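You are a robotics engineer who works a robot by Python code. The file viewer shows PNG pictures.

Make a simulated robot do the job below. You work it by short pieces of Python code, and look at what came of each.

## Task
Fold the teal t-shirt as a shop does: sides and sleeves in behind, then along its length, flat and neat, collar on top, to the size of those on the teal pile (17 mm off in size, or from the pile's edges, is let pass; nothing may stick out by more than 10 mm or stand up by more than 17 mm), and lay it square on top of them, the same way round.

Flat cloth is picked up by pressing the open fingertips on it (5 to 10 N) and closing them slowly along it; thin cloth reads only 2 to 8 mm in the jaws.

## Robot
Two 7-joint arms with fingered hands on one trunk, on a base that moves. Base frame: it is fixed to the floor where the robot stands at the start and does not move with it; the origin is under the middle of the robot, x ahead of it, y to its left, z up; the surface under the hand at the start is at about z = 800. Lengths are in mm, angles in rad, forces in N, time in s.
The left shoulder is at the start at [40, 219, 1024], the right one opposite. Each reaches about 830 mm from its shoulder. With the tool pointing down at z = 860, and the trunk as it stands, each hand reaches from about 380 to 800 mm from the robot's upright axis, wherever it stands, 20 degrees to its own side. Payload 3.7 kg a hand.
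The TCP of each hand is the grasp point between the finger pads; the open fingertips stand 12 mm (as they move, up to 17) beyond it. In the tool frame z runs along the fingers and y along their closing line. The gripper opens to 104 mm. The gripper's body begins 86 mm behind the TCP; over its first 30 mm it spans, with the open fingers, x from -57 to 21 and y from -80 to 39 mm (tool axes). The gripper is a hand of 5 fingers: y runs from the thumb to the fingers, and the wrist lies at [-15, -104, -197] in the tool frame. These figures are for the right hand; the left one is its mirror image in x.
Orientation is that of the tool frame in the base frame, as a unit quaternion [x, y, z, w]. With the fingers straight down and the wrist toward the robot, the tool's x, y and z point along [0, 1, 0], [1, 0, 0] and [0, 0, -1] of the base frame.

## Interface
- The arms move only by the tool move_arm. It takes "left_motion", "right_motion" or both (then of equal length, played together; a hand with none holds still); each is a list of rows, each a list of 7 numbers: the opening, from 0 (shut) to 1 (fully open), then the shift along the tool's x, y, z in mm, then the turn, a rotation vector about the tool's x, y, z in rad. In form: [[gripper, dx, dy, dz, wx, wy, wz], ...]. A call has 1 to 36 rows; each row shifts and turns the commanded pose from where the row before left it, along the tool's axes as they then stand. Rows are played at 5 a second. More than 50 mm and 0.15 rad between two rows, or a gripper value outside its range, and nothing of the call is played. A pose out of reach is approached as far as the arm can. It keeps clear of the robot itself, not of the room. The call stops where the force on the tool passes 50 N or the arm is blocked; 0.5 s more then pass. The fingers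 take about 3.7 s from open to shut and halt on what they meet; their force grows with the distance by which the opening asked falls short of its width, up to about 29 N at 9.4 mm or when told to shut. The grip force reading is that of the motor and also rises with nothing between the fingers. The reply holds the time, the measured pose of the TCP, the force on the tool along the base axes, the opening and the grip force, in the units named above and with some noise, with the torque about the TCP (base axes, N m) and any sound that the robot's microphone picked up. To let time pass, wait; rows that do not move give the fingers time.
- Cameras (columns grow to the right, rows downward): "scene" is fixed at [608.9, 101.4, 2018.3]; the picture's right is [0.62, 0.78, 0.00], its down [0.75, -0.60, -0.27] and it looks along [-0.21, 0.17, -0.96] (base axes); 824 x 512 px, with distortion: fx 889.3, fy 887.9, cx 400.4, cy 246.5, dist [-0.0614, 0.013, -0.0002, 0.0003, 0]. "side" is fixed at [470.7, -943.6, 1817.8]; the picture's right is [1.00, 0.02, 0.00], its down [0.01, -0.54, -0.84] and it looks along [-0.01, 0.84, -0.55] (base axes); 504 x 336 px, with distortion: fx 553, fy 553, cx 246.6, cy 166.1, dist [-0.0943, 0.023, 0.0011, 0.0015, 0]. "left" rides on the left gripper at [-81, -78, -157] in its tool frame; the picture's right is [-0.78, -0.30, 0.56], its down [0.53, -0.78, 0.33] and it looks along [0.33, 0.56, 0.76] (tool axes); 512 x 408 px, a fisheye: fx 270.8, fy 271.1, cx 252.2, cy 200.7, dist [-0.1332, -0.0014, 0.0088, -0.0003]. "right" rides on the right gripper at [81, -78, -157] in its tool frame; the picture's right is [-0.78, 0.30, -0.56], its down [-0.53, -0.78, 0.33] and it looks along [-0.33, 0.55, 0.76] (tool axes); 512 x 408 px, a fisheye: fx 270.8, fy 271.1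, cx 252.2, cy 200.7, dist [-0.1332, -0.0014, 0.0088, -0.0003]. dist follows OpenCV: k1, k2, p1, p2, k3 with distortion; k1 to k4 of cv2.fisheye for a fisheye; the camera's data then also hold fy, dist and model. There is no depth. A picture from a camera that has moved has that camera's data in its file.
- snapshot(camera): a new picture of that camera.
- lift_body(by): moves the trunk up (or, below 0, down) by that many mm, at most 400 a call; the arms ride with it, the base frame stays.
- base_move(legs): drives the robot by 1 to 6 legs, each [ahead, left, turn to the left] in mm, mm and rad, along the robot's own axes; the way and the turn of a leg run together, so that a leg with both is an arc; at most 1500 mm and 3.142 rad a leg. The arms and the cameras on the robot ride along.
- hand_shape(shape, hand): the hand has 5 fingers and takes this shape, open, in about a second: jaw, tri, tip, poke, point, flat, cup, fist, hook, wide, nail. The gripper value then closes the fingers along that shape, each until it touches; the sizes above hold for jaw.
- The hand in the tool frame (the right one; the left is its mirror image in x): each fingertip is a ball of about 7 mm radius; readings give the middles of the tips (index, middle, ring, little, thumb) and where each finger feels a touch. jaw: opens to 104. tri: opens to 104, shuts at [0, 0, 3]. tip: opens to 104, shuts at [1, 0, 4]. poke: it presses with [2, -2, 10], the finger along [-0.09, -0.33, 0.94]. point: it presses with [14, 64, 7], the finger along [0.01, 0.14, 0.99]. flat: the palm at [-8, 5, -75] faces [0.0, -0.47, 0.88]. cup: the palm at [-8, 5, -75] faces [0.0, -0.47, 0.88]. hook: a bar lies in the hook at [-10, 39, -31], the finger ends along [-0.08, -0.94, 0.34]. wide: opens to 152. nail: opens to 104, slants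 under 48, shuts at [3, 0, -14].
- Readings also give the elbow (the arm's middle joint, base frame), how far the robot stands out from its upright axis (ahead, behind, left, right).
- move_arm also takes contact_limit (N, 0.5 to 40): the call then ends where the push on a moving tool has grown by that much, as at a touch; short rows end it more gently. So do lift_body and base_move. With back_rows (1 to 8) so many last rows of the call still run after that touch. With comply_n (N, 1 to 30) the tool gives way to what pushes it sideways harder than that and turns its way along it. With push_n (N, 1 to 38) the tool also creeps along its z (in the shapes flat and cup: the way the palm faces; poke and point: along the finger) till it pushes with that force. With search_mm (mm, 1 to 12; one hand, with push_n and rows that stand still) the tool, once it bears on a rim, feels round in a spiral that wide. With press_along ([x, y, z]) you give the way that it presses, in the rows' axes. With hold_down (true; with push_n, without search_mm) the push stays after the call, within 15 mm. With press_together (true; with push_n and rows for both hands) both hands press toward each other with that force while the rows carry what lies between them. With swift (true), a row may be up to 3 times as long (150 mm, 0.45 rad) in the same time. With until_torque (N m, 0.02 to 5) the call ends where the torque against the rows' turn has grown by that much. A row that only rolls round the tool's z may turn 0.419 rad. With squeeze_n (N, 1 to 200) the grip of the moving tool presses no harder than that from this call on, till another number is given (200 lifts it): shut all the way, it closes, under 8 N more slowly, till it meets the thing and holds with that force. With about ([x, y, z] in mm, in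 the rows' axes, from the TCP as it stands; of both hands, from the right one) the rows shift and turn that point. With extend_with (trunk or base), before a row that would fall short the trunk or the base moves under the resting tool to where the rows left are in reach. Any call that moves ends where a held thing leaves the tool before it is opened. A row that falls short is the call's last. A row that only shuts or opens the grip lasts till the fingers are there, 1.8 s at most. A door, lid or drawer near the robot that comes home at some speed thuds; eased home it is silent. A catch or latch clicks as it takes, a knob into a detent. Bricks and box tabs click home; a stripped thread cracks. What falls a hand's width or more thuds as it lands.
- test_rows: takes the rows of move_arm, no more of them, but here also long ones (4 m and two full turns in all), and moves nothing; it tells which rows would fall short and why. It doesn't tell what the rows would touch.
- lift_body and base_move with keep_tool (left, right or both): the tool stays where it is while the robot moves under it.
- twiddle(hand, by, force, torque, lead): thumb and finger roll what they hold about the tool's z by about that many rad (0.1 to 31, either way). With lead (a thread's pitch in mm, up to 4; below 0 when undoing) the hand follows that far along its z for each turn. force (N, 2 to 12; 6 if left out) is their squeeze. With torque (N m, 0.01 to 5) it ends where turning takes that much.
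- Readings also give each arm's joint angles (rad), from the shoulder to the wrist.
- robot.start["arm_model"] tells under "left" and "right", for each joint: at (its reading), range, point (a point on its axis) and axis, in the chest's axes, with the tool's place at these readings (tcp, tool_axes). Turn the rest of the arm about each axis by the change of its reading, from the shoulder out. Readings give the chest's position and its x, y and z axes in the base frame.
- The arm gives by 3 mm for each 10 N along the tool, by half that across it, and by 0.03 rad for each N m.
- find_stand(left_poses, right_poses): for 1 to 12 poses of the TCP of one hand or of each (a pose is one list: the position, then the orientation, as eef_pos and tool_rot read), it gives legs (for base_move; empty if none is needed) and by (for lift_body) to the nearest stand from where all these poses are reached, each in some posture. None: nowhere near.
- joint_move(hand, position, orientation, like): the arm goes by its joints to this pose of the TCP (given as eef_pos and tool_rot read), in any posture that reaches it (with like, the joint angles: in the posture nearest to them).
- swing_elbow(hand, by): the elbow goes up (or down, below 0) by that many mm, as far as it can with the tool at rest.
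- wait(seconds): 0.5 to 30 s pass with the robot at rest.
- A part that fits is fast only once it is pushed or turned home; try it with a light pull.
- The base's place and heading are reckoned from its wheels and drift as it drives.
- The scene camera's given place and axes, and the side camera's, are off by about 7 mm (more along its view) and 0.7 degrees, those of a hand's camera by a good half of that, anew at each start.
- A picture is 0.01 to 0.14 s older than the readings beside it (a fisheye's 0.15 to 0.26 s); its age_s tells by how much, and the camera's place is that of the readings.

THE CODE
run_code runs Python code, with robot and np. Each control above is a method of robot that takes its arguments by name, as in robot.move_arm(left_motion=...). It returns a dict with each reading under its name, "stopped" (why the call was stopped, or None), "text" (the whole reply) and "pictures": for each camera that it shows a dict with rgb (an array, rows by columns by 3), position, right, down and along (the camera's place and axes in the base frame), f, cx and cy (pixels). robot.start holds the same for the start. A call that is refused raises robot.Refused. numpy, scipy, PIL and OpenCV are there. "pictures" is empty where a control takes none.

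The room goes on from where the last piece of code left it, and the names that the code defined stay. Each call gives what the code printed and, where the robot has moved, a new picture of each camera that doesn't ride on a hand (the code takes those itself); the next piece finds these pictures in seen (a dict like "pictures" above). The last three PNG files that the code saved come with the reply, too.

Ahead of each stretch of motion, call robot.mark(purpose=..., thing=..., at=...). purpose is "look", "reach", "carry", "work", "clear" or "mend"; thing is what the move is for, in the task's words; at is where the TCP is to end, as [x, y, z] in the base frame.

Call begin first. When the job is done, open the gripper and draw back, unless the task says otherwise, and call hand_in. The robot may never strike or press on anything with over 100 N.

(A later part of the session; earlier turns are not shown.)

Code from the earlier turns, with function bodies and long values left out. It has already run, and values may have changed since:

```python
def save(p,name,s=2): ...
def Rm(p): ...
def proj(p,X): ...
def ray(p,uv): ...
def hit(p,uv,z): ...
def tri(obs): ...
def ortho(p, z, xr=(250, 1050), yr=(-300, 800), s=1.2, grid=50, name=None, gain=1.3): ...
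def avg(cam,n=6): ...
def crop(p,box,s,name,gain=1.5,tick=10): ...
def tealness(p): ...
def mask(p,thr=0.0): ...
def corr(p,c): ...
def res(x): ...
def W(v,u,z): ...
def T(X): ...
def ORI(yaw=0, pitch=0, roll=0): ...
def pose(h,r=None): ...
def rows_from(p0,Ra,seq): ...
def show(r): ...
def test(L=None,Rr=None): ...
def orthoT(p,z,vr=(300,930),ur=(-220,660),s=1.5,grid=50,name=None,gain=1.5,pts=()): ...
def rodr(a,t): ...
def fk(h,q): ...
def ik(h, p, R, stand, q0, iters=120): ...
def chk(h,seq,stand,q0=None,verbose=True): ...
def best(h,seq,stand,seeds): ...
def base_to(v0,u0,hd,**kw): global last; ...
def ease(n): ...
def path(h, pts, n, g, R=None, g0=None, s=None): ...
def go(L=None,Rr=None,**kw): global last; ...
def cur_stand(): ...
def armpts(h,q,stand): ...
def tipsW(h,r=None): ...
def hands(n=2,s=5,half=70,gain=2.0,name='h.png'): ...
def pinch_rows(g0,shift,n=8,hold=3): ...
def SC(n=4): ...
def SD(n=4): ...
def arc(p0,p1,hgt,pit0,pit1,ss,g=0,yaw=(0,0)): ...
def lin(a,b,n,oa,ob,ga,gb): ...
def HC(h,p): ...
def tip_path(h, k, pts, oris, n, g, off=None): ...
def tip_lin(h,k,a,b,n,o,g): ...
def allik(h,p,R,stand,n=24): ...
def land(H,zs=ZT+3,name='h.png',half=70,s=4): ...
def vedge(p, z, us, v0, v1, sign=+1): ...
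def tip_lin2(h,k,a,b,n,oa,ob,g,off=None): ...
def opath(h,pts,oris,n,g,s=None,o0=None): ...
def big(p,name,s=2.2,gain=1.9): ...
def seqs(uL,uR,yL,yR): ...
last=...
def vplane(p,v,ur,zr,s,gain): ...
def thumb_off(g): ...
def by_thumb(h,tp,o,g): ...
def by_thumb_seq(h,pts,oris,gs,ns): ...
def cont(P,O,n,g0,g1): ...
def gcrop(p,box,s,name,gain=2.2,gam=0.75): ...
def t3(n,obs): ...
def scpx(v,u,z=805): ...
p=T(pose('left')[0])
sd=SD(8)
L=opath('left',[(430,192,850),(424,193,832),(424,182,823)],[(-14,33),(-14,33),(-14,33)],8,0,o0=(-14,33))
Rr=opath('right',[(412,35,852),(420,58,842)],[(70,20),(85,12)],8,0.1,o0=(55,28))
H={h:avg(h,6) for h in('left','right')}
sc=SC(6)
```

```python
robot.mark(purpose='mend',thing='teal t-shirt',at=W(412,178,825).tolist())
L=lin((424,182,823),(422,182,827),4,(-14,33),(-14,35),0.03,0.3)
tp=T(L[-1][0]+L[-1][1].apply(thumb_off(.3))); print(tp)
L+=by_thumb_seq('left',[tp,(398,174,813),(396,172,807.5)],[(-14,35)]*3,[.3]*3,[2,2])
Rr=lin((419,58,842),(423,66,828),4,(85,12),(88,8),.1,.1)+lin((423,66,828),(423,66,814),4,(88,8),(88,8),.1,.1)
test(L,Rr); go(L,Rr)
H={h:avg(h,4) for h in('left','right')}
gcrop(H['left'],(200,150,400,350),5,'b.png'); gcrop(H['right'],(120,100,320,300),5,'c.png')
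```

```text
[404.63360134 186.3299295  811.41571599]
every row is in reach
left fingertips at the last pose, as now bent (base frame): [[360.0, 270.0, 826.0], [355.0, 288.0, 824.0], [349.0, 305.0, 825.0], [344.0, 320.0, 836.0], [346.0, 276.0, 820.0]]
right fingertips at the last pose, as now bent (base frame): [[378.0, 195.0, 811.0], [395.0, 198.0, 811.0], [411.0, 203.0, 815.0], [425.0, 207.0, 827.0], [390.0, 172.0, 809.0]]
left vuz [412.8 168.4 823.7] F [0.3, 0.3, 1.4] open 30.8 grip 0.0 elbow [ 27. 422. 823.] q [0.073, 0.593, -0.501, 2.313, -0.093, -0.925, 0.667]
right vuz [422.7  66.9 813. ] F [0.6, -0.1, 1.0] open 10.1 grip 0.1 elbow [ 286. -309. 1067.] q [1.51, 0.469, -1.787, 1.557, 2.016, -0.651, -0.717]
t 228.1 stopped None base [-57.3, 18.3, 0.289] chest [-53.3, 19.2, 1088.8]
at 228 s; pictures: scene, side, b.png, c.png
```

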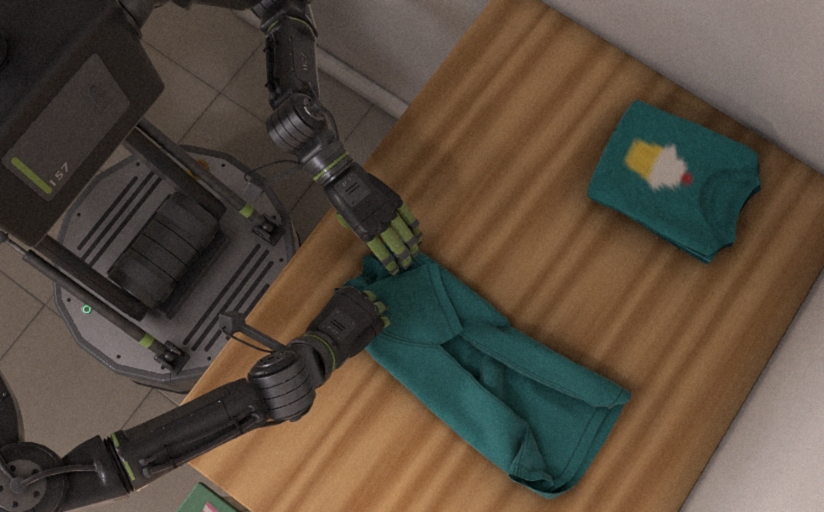

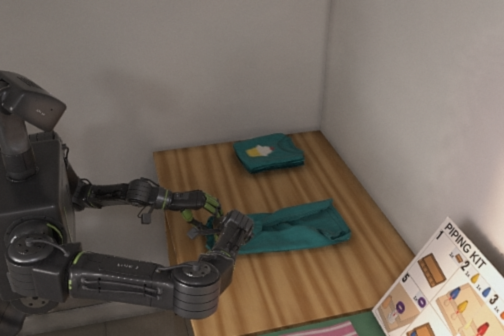

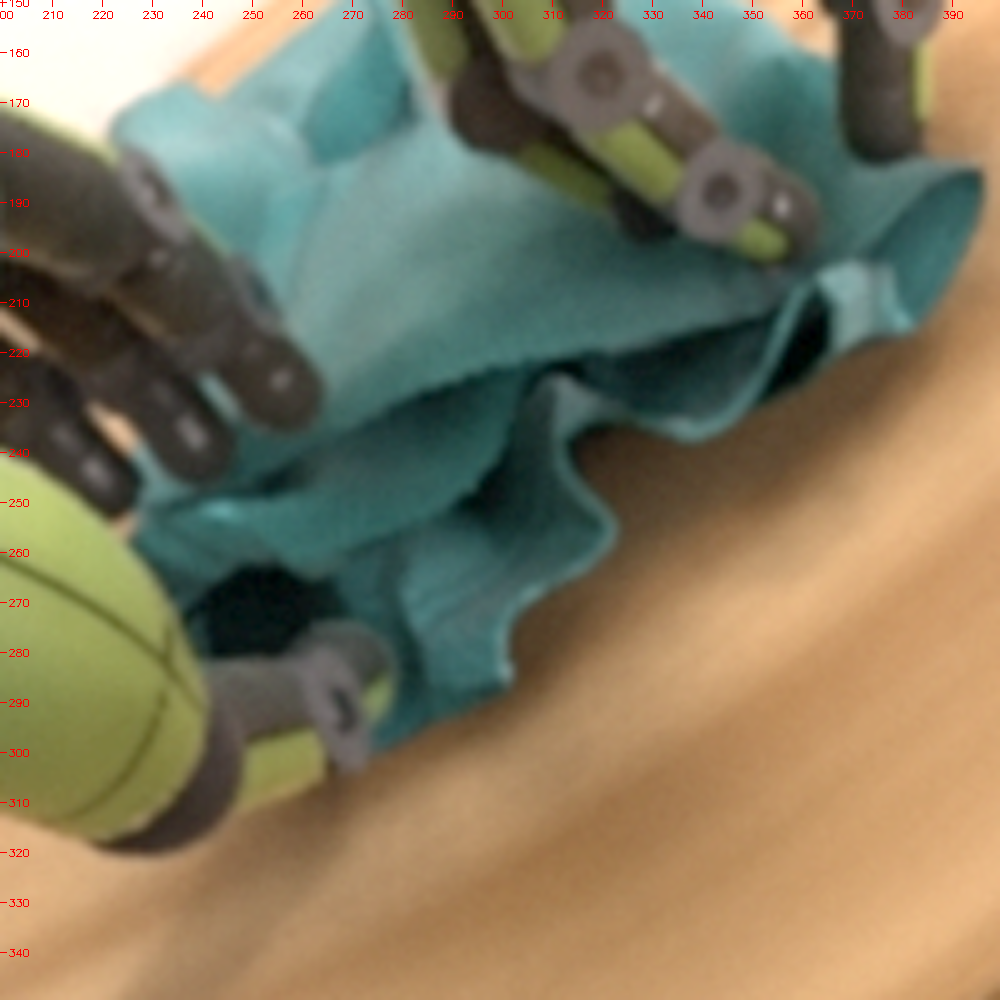

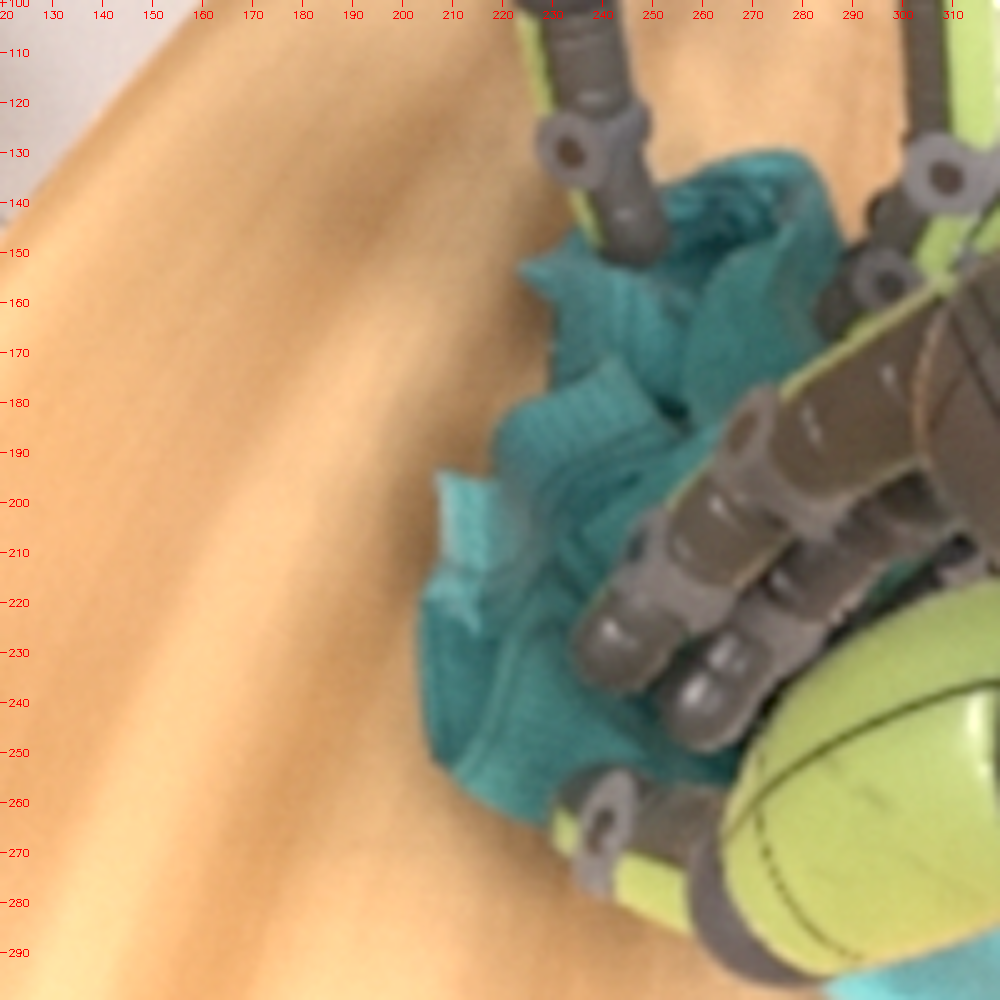

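```python
robot.mark(purpose='mend',thing='teal t-shirt',at=W(421,37,812).tolist())
L=by_thumb_seq('left',[(396,172,807.5),(395,173,806.7),(390,181,806.7)],[(-14,35)]*3,[.3]*3,[1,5])
Rr=lin((423,66,813),(423,65,811.5),1,(88,8),(88,8),.1,.1)+lin((423,65,811.5),(421,37,811.5),5,(88,8),(88,8),.1,.1)
go(L,Rr)
H={h:avg(h,4) for h in('left','right')}
gcrop(H['left'],(200,130,420,350),4.5,'b.png'); gcrop(H['right'],(120,100,320,300),5,'c.png')
sc=SC(6); orthoT(sc,812,vr=(350,600),ur=(-10,270),s=4,grid=20,gain=1.9,name='a.png');
```

```text
left vuz [407.5 174.5 823.8] F [1.9, -0.9, 4.2] open 30.1 grip 0.1 elbow [ 17. 428. 827.] q [0.037, 0.618, -0.476, 2.325, -0.091, -0.894, 0.681]
right vuz [422.2  36.7 811.7] F [0.3, 0.9, 2.0] open 12.3 grip 0.0 elbow [ 275. -333. 1063.] q [1.489, 0.55, -1.768, 1.581, 2.056, -0.682, -0.805]
t 229.8 stopped None base [-57.3, 18.3, 0.289] chest [-53.4, 19.1, 1089.8]
at 230 s; pictures: scene, side, b.png, c.png, a.png
```

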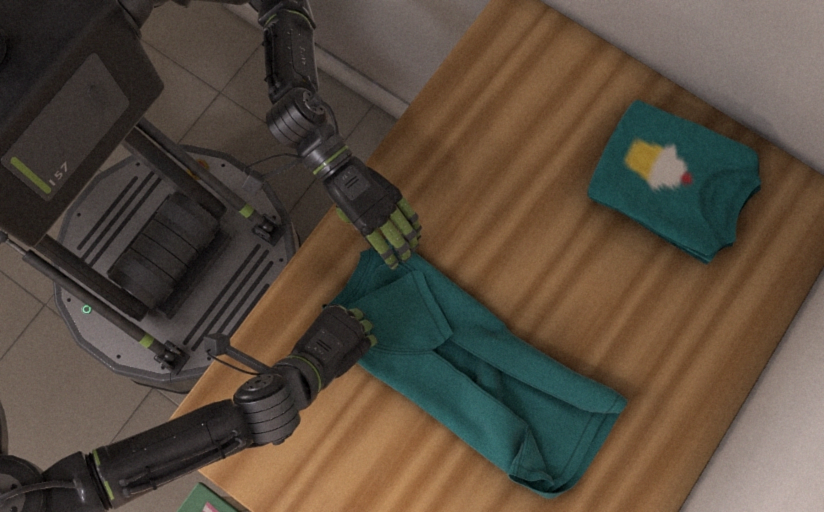

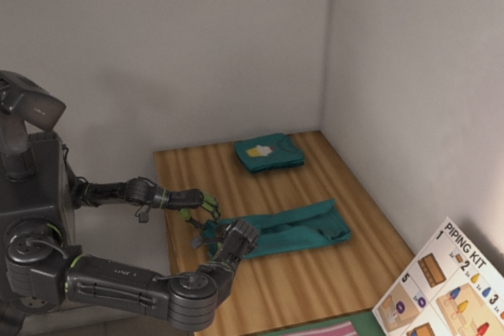

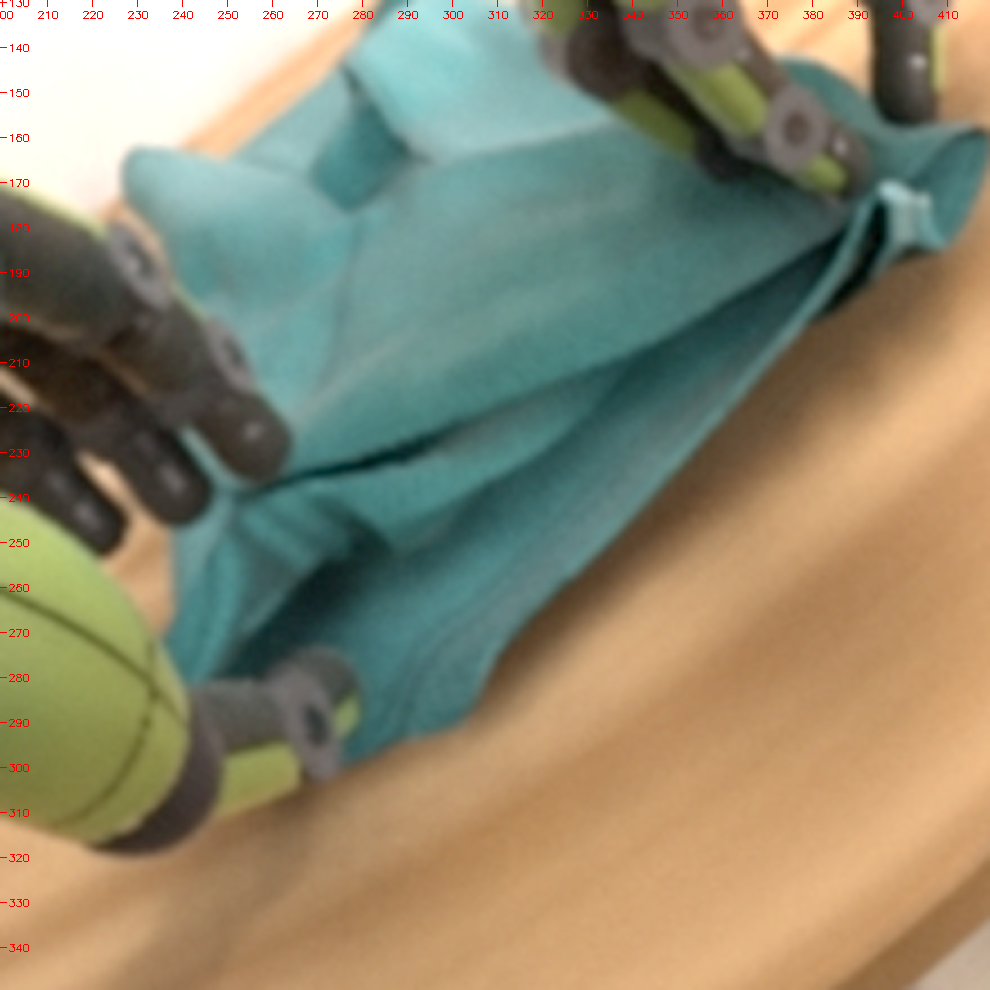

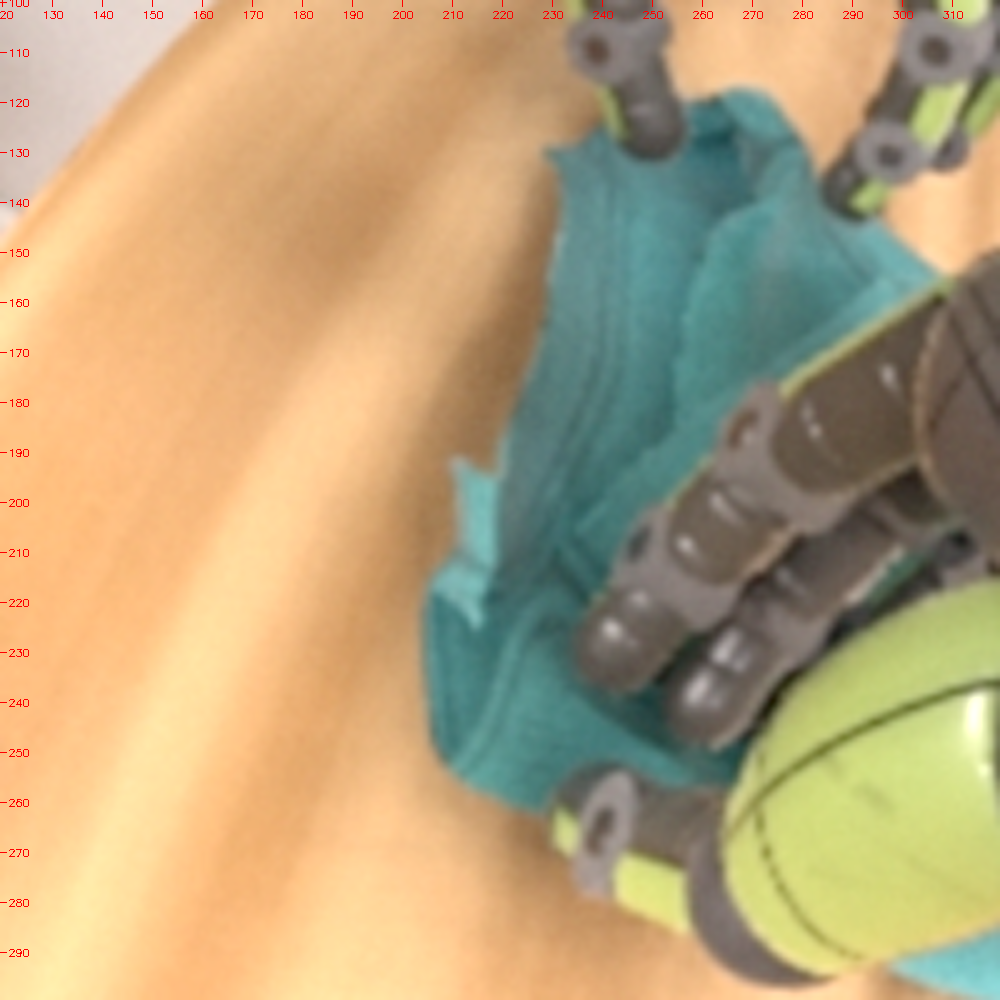

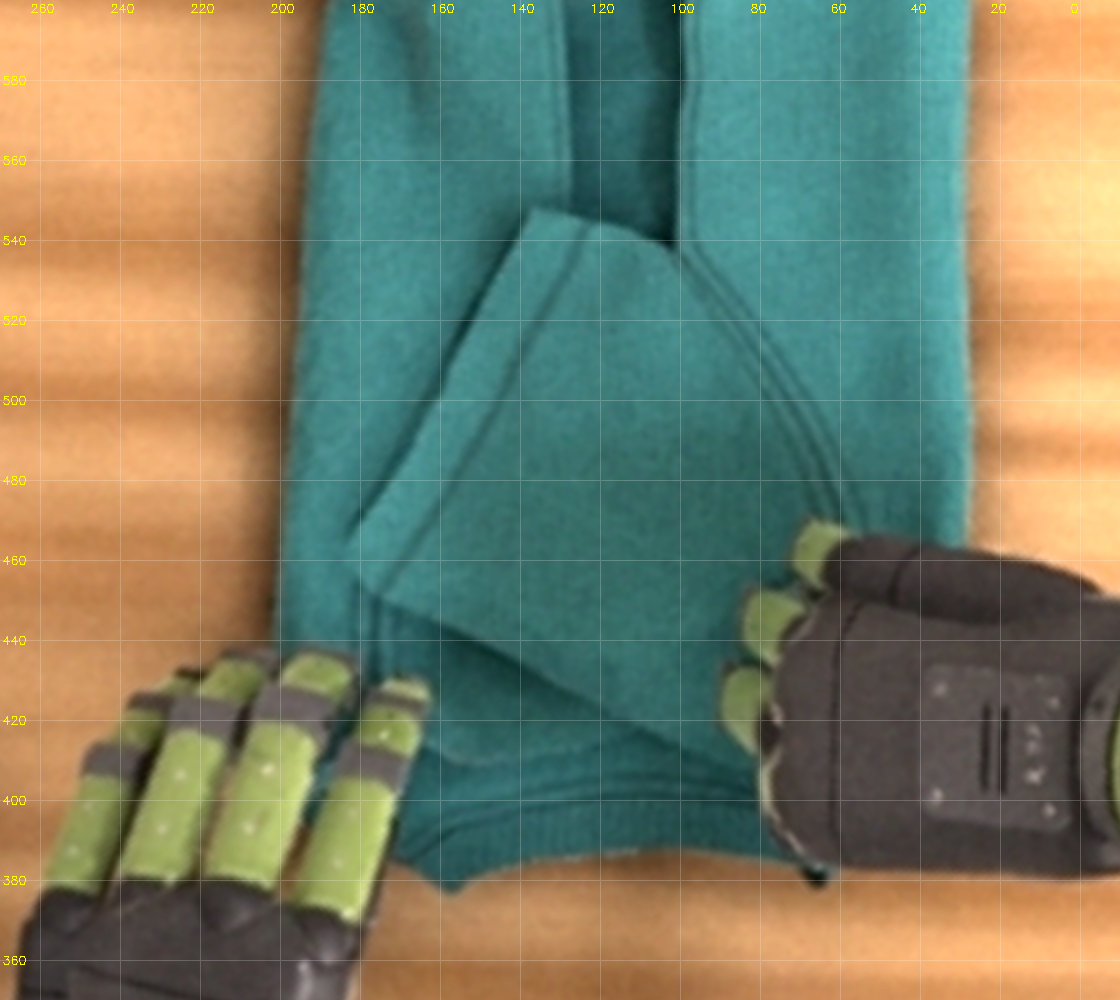

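```python
robot.mark(purpose='mend',thing='teal t-shirt',at=W(450,215,885).tolist())
L=opath('left',[(405,176,845),(420,195,875),(450,215,888)],[(-14,35),(-18,28),(-25,20)],7,0.3,o0=(-14,35))
Rr=opath('right',[(422,38,840),(420,20,870),(415,-15,885)],[(88,8),(84,10),(78,12)],7,0.1,o0=(88,8))
go(L,Rr)
if last['left_elbow'][2]<1020:
    last=robot.swing_elbow(hand='left',by=float(1090-last['left_elbow'][2])); show(last)
H={h:avg(h,6) for h in('left','right')}
gcrop(H['left'],(200,100,460,360),3.8,'b.png'); gcrop(H['right'],(100,80,340,300),4,'c.png')
sc=SC(6); orthoT(sc,805,vr=(350,830),ur=(-40,300),s=2.6,grid=50,gain=1.7,name='a.png');
```

```text
left vuz [449.9 216.5 887.3] F [0.1, -0.2, 0.2] open 29.9 grip 0.0 elbow [114. 486. 913.] q [0.531, 0.852, -0.468, 2.171, 0.752, -1.108, 0.403]
right vuz [414.5 -15.2 884.7] F [0.0, 0.4, 0.0] open 11.2 grip 0.0 elbow [ 233. -397. 1104.] q [1.651, 0.796, -1.782, 1.831, 2.005, -0.62, -0.571]
t 231.9 stopped None base [-57.3, 18.3, 0.289] chest [-52.9, 19.3, 1089.0]
left vuz [450.1 216.5 886.5] F [0.4, -0.5, -0.2] open 29.9 grip 0.1 elbow [ 137.  535. 1085.] q [1.573, 1.15, -1.761, 2.171, 0.637, -0.686, 1.038]
right vuz [414.  -14.5 885.3] F [0.1, 0.1, -0.2] open 11.2 grip 0.2 elbow [ 232. -397. 1107.] q [1.667, 0.792, -1.796, 1.833, 2.018, -0.614, -0.574]
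t 234.1 stopped None base [-57.3, 18.3, 0.289] chest [-52.6, 19.3, 1087.9]
at 234 s; pictures: scene, side, b.png, c.png, a.png
```

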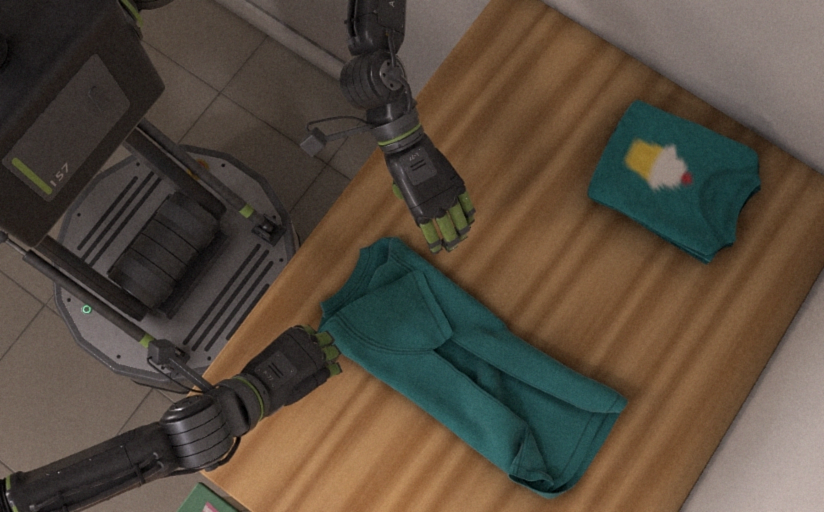

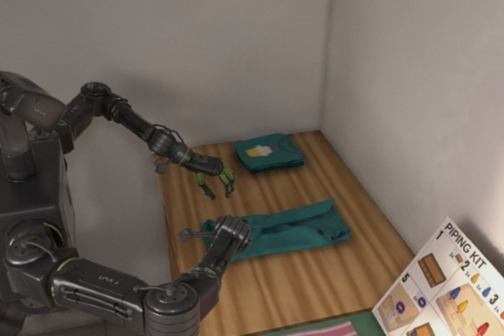

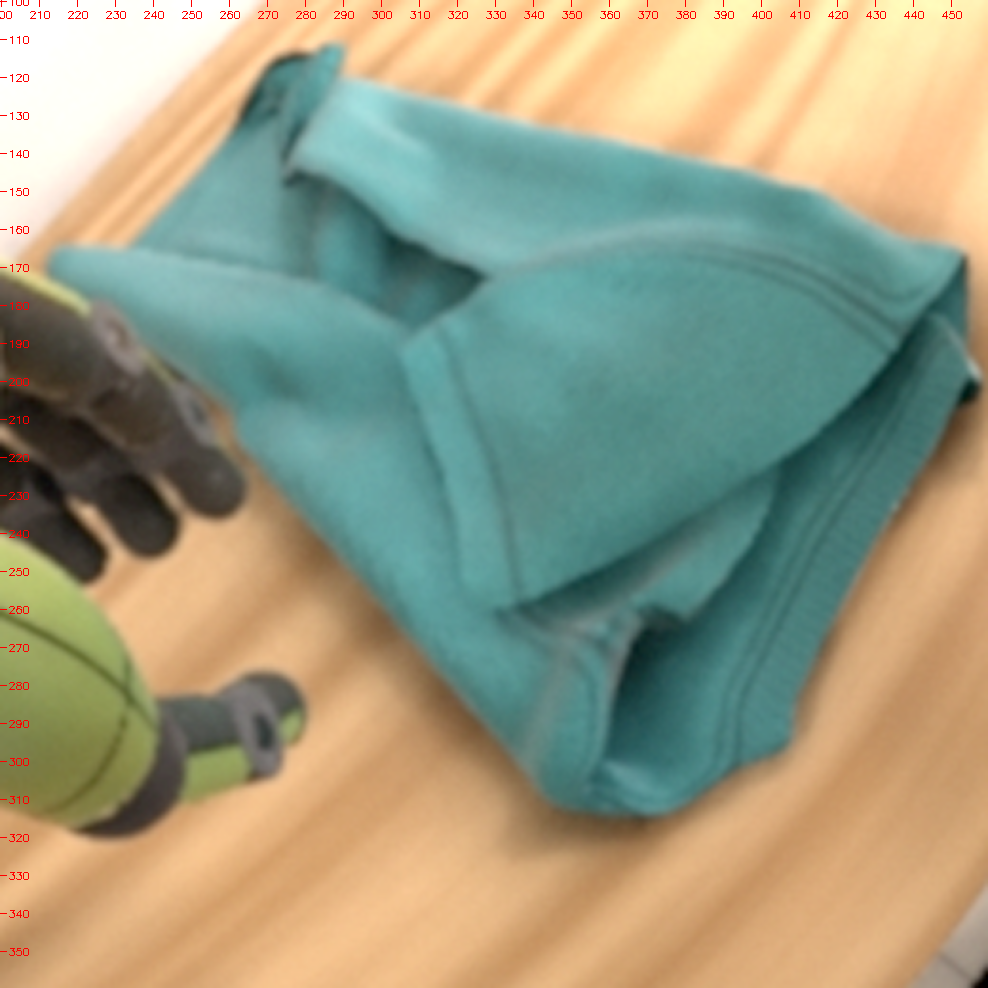

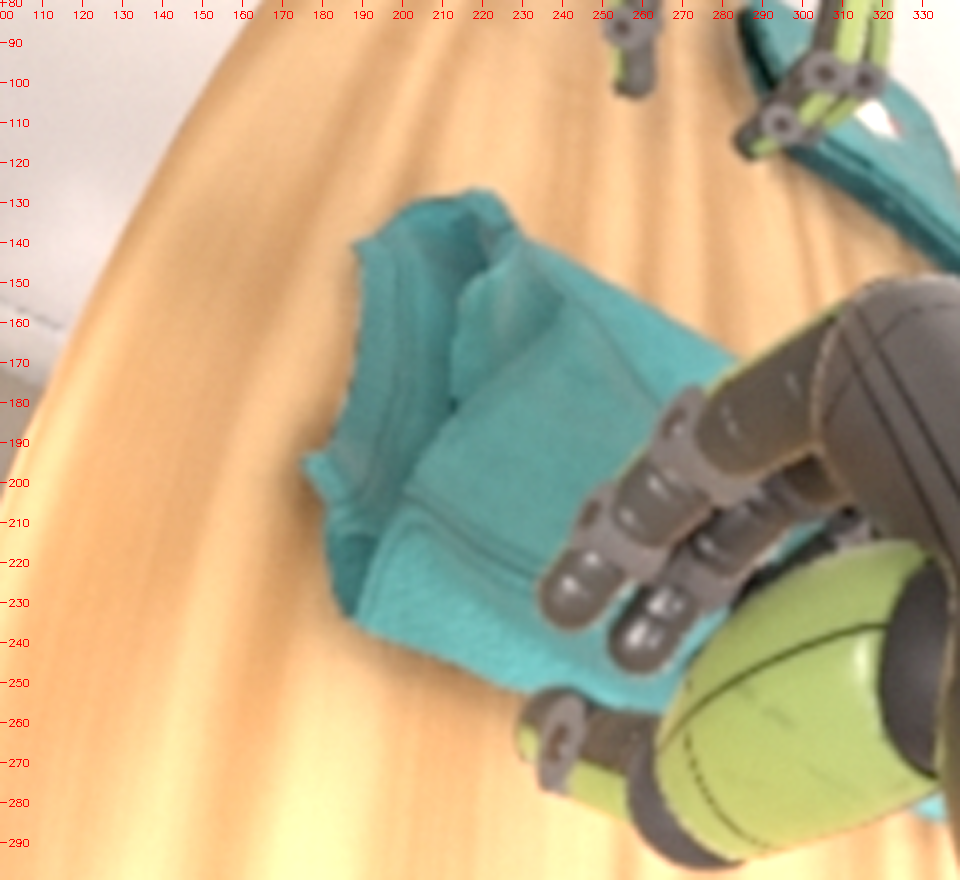

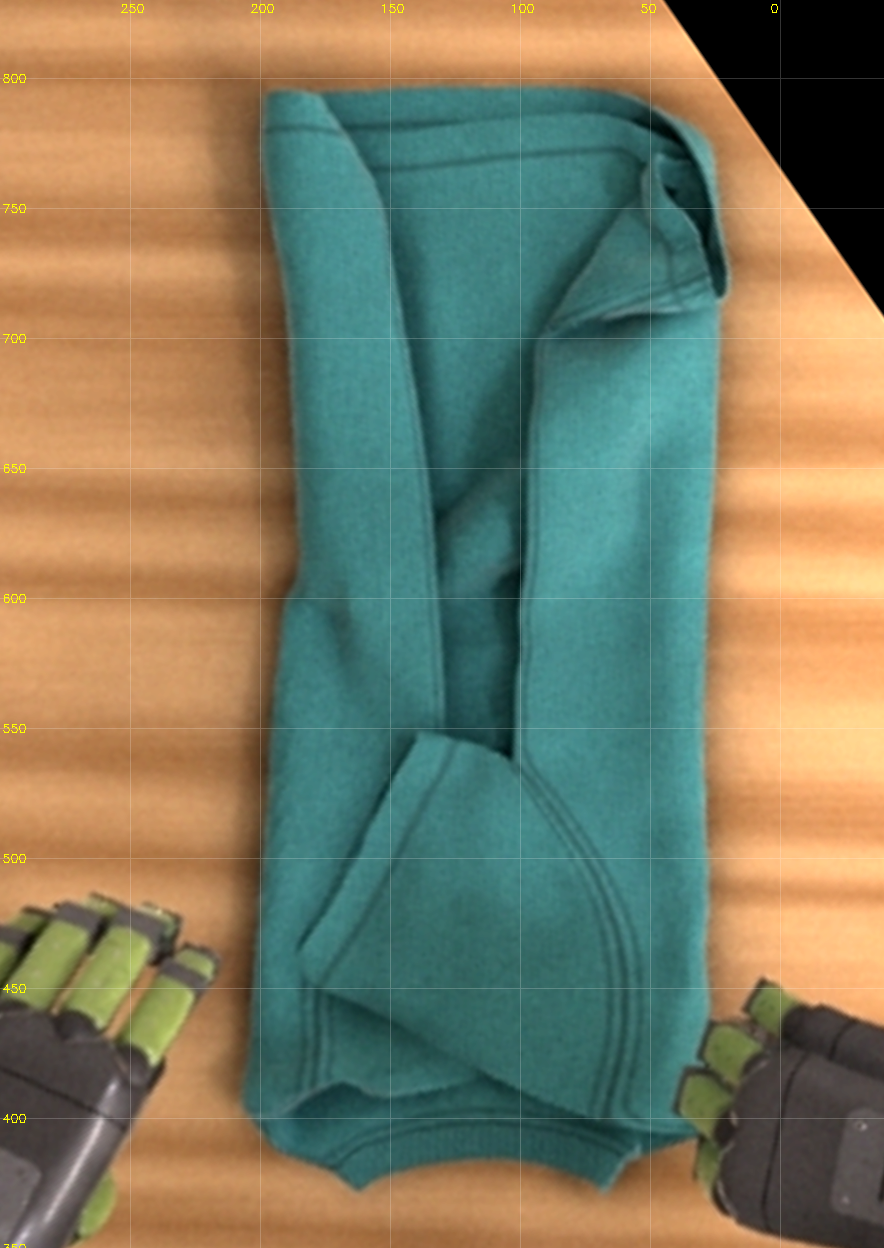

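```python
robot.mark(purpose='mend',thing='teal t-shirt',at=W(755,240,862).tolist())
base_to(112,45,0); show(last); st=cur_stand()
L=opath('left',[(690,245,885),(755,243,862)],[(-52,20),(-75,20)],10,0.05,o0=(-25,20))
Rr=opath('right',[(520,50,880),(478,105,858)],[(80,10),(82,8)],10,0.1,o0=(78,12))
chk('left',L[4::5],st); chk('right',Rr[4::5]+[(W(455,108,814),ORI(82,8),0)],st); test(L,Rr)
```

```text
left vuz [612.9 226.7 886.3] F [0.5, 0.3, 0.1] open 29.9 grip 0.0 elbow [ 301.  546. 1085.] q [1.571, 1.15, -1.759, 2.171, 0.639, -0.688, 1.037]
right vuz [576.1  -4.2 884.9] F [0.0, -0.2, -0.2] open 11.2 grip 0.0 elbow [ 393. -386. 1107.] q [1.667, 0.792, -1.796, 1.833, 2.018, -0.614, -0.574]
t 236.2 stopped None base [98.0, 75.3, 0.292] chest [99.5, 76.5, 1087.9]
left [685. 245. 885.] err 0.2 0.0 elb [ 339.  522. 1091.] q [ 1.6   1.01 -1.79  1.6   2.16 -0.47 -0.69]
left [755. 243. 862.] err 0.1 0.0 elb [ 435.  407. 1046.] q [ 1.41  0.53 -1.49  0.6   2.49 -1.23 -1.48]
right [522.  48. 880.] err 0.0 0.0 elb [ 416. -355. 1135.] q [ 1.78  0.67 -1.94  1.99  1.79 -0.48 -0.22]
right [478. 105. 858.] err 0.1 0.0 elb [ 445. -292. 1160.] q [ 1.85  0.44 -2.05  2.04  1.44 -0.36  0.26]
right [455. 108. 814.] err 0.0 0.0 elb [ 453. -290. 1118.] q [ 1.7   0.43 -2.05  2.08  1.06 -0.4   0.53]
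every row is in reach
left fingertips at the last pose, as now bent (base frame): [[663.0, 424.0, 866.0], [678.0, 432.0, 866.0], [691.0, 442.0, 870.0], [703.0, 451.0, 882.0], [645.0, 464.0, 851.0]]
right fingertips at the last pose, as now bent (base frame): [[422.0, 247.0, 856.0], [438.0, 249.0, 856.0], [455.0, 252.0, 860.0], [469.0, 255.0, 872.0], [430.0, 223.0, 853.0]]
at 236 s; pictures: scene, side
```

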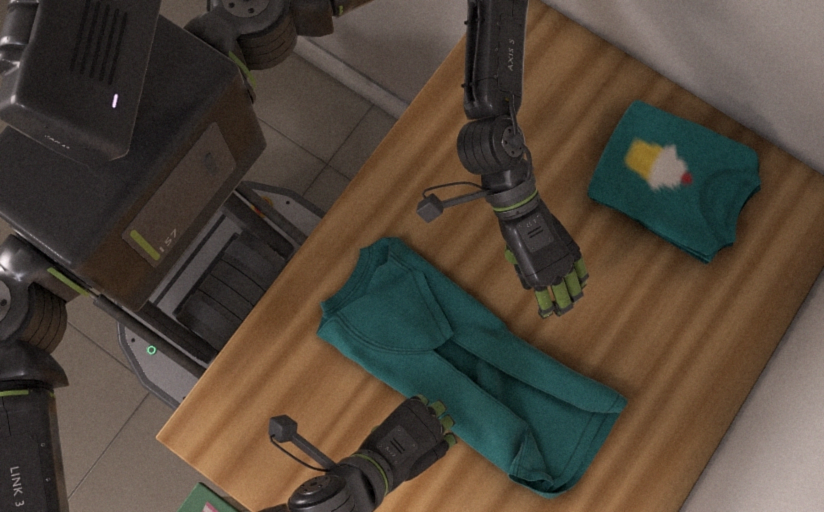

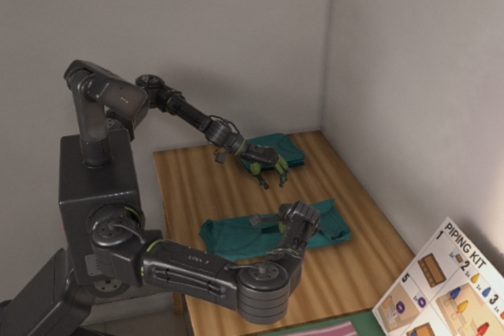

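```python
H0={h:avg(h,6) for h in('left','right')}
L=opath('left',[(690,245,885),(755,243,862)],[(-45,20),(-62,20)],10,0.05,o0=(-25,20))
go(L,Rr)
H={h:avg(h,6) for h in('left','right')}
gcrop(H0['left'],(200,80,420,300),4.5,'a.png'); gcrop(H['left'],(220,100,480,320),4,'b.png'); gcrop(H0['right'],(200,80,420,300),4.5,'c.png')
```

```text
left vuz [755.3 242.3 861.2] F [0.0, -0.2, -0.2] open 5.1 grip 0.1 elbow [ 403.  456. 1043.] q [1.382, 0.709, -1.47, 0.991, 2.367, -0.89, -1.19]
right vuz [478.3 105.  857.8] F [0.1, 0.0, 0.0] open 11.2 grip 0.0 elbow [ 442. -298. 1151.] q [1.817, 0.461, -2.018, 2.054, 1.408, -0.394, 0.271]
t 238.7 stopped None base [97.9, 75.3, 0.292] chest [100.5, 77.0, 1087.9]
at 239 s; pictures: scene, side, a.png, b.png, c.png
```

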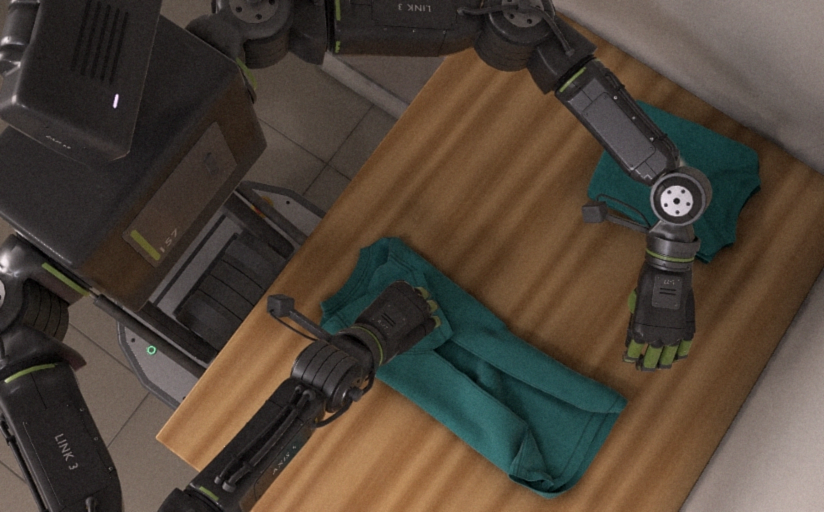

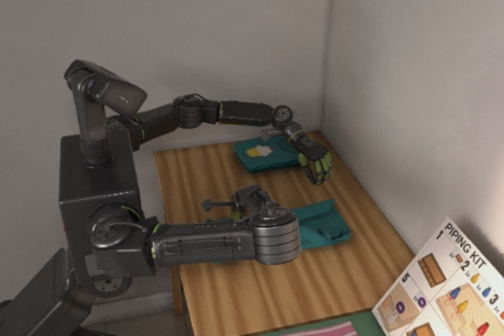

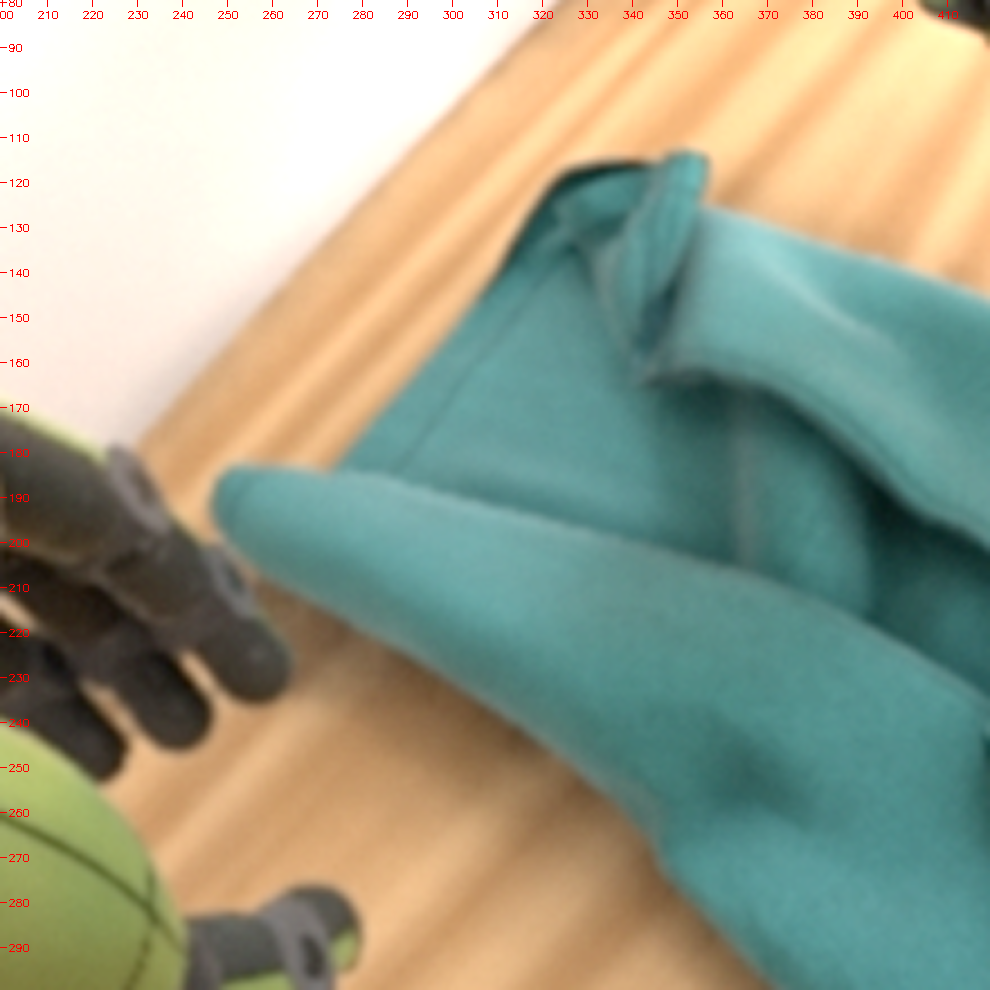

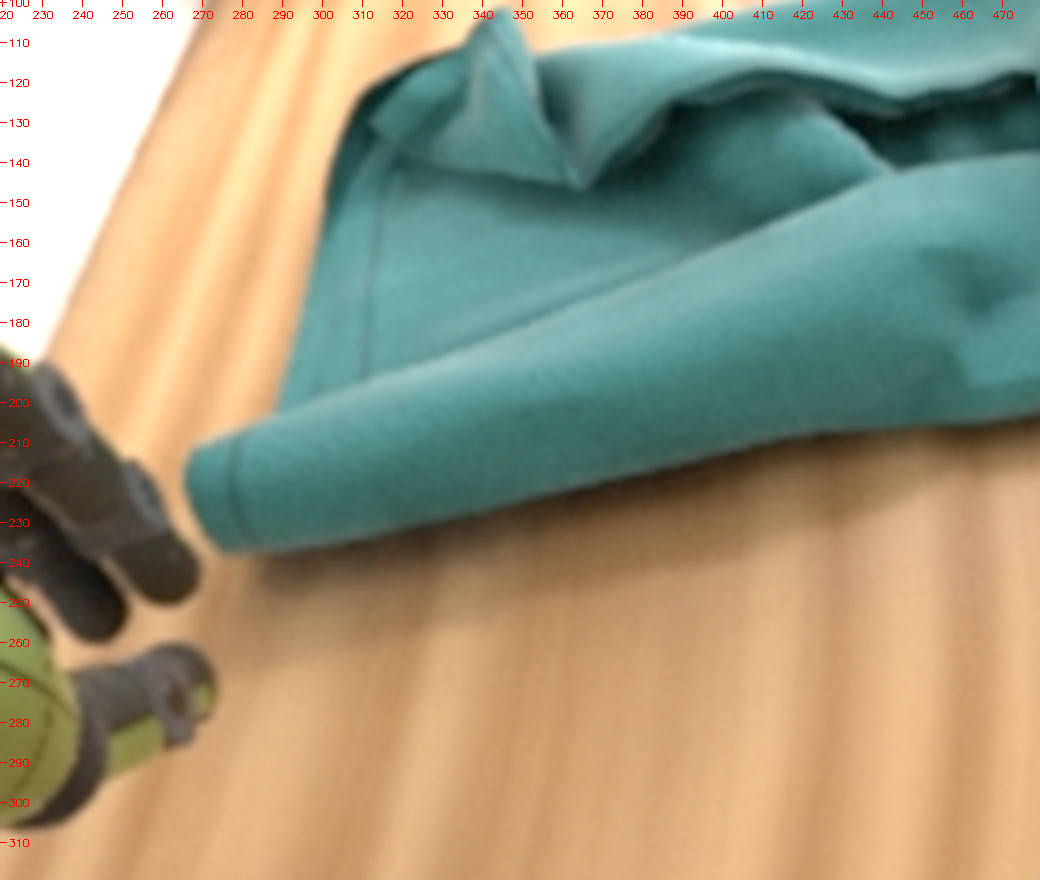

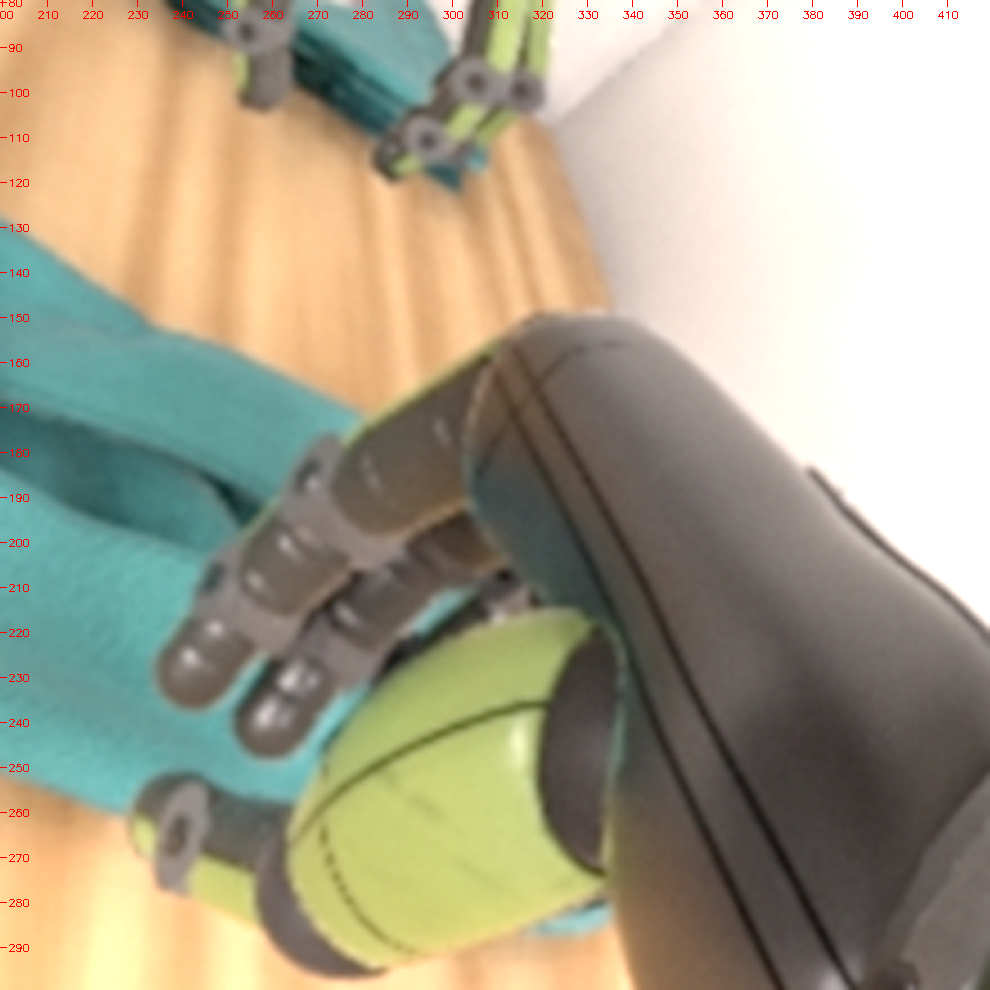

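```python
robot.mark(purpose='mend',thing='teal t-shirt',at=W(455,106,815).tolist())
L=opath('left',[(757,170,860),(757,112,845),(757,107,811.5)],[(-54,17),(-46,13),(-45,12)],10,0.05,o0=(-62,20))
Rr=lin((478,105,858),(478,105,858),3,(82,8),(82,8),.1,.1)+[(W(478,105,858-(858-816)*s),ORI(82,8),.1) for s in ease(7)]
test(L,Rr); go(L,Rr)
H={h:avg(h,3) for h in('left','right')}
gcrop(H['left'],(200,100,500,380),3.3,'b.png')
```

```text
every row is in reach
left fingertips at the last pose, as now bent (base frame): [[702.0, 307.0, 809.0], [711.0, 321.0, 810.0], [719.0, 336.0, 814.0], [724.0, 349.0, 827.0], [688.0, 321.0, 806.0]]
right fingertips at the last pose, as now bent (base frame): [[421.0, 247.0, 814.0], [438.0, 249.0, 814.0], [455.0, 252.0, 818.0], [469.0, 255.0, 830.0], [430.0, 223.0, 812.0]]
left vuz [756.9 107.7 812.1] F [0.6, 0.0, 1.4] open 4.8 grip 0.1 elbow [ 450.  382. 1102.] q [1.656, 0.429, -2.094, 1.234, 1.957, -0.29, -0.168]
right vuz [478.2 105.1 817.7] F [-0.1, -0.3, 2.4] open 10.3 grip 0.0 elbow [ 450. -293. 1122.] q [1.721, 0.442, -2.044, 2.011, 1.302, -0.372, 0.29]
t 241.2 stopped None base [97.9, 75.3, 0.292] chest [100.3, 76.4, 1086.4]
at 241 s; pictures: scene, side, b.png
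```

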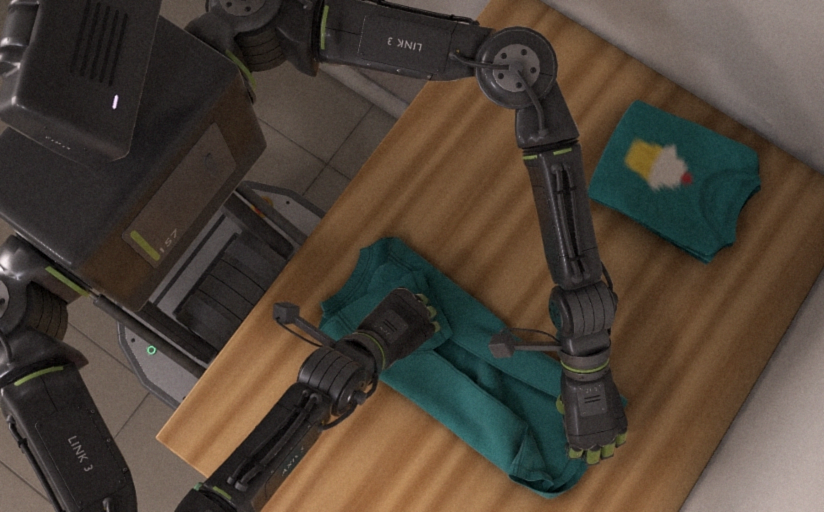

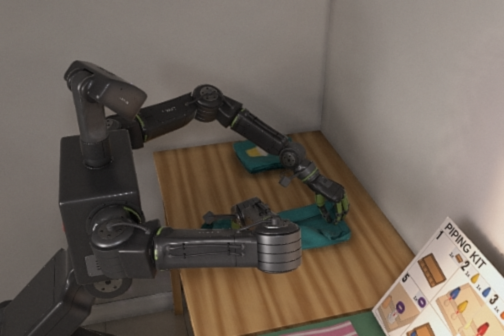

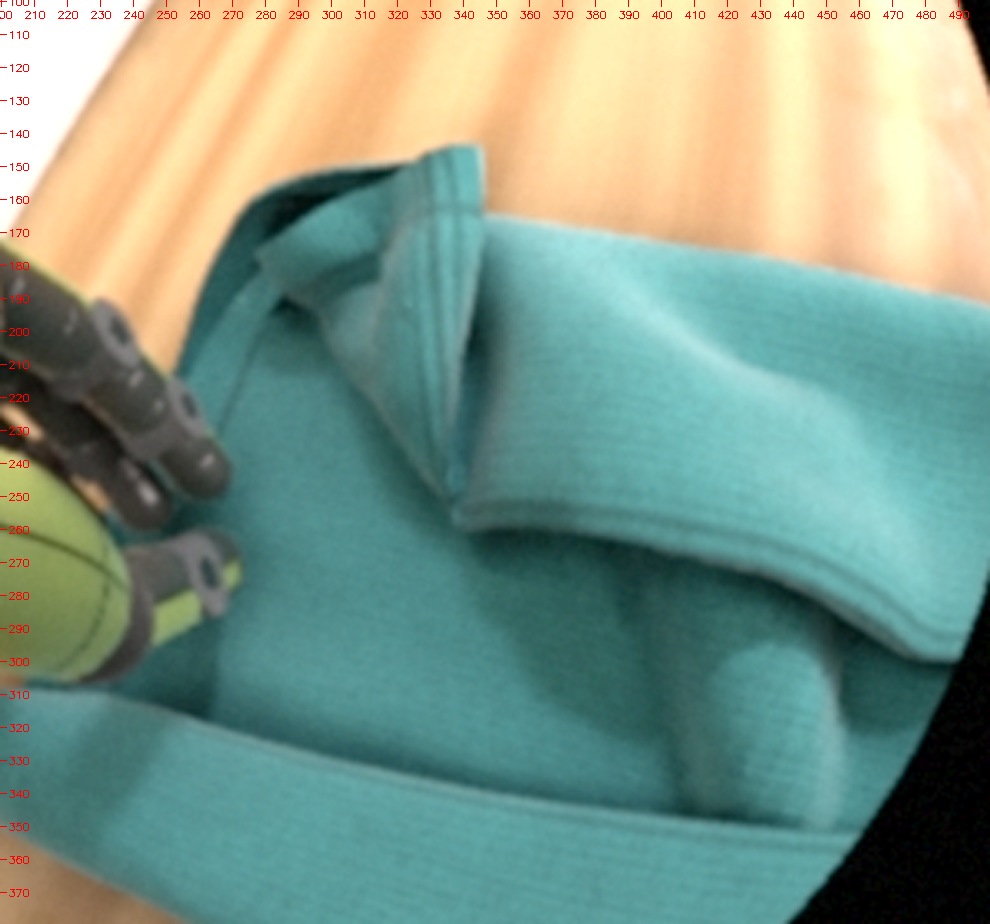

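```python
L=lin((757,107,812),(757,107,810.3),1,(-45,12),(-45,12),.05,.05)+lin((757,107,810.3),(757,107,810.3),5,(-45,12),(-45,12),.05,.05)
Rr=lin((478,105,817),(477,105,814),1,(82,8),(82,8),.1,.1)+lin((477,105,814),(454,105,814),5,(82,8),(82,8),.1,.1)
go(L,Rr)
H={h:avg(h,3) for h in('left','right')}
gcrop(H['left'],(200,100,500,380),3.3,'b.png')
sc=SC(4); orthoT(sc,805,vr=(330,830),ur=(-40,300),s=2.4,grid=50,gain=1.7,name='a.png');
```

```text
left vuz [757.7 106.1 811.6] F [-0.5, 0.0, 3.5] open 5.9 grip 0.0 elbow [ 450.  382. 1098.] q [1.639, 0.429, -2.066, 1.218, 1.967, -0.307, -0.202]
right vuz [455.3 105.6 816. ] F [2.8, 0.9, 7.6] open 11.0 grip 0.1 elbow [ 448. -300. 1104.] q [1.656, 0.468, -1.981, 2.098, 1.094, -0.464, 0.461]
t 242.9 stopped None base [97.9, 75.3, 0.292] chest [100.2, 76.2, 1086.5]
at 243 s; pictures: scene, side, b.png, a.png
```

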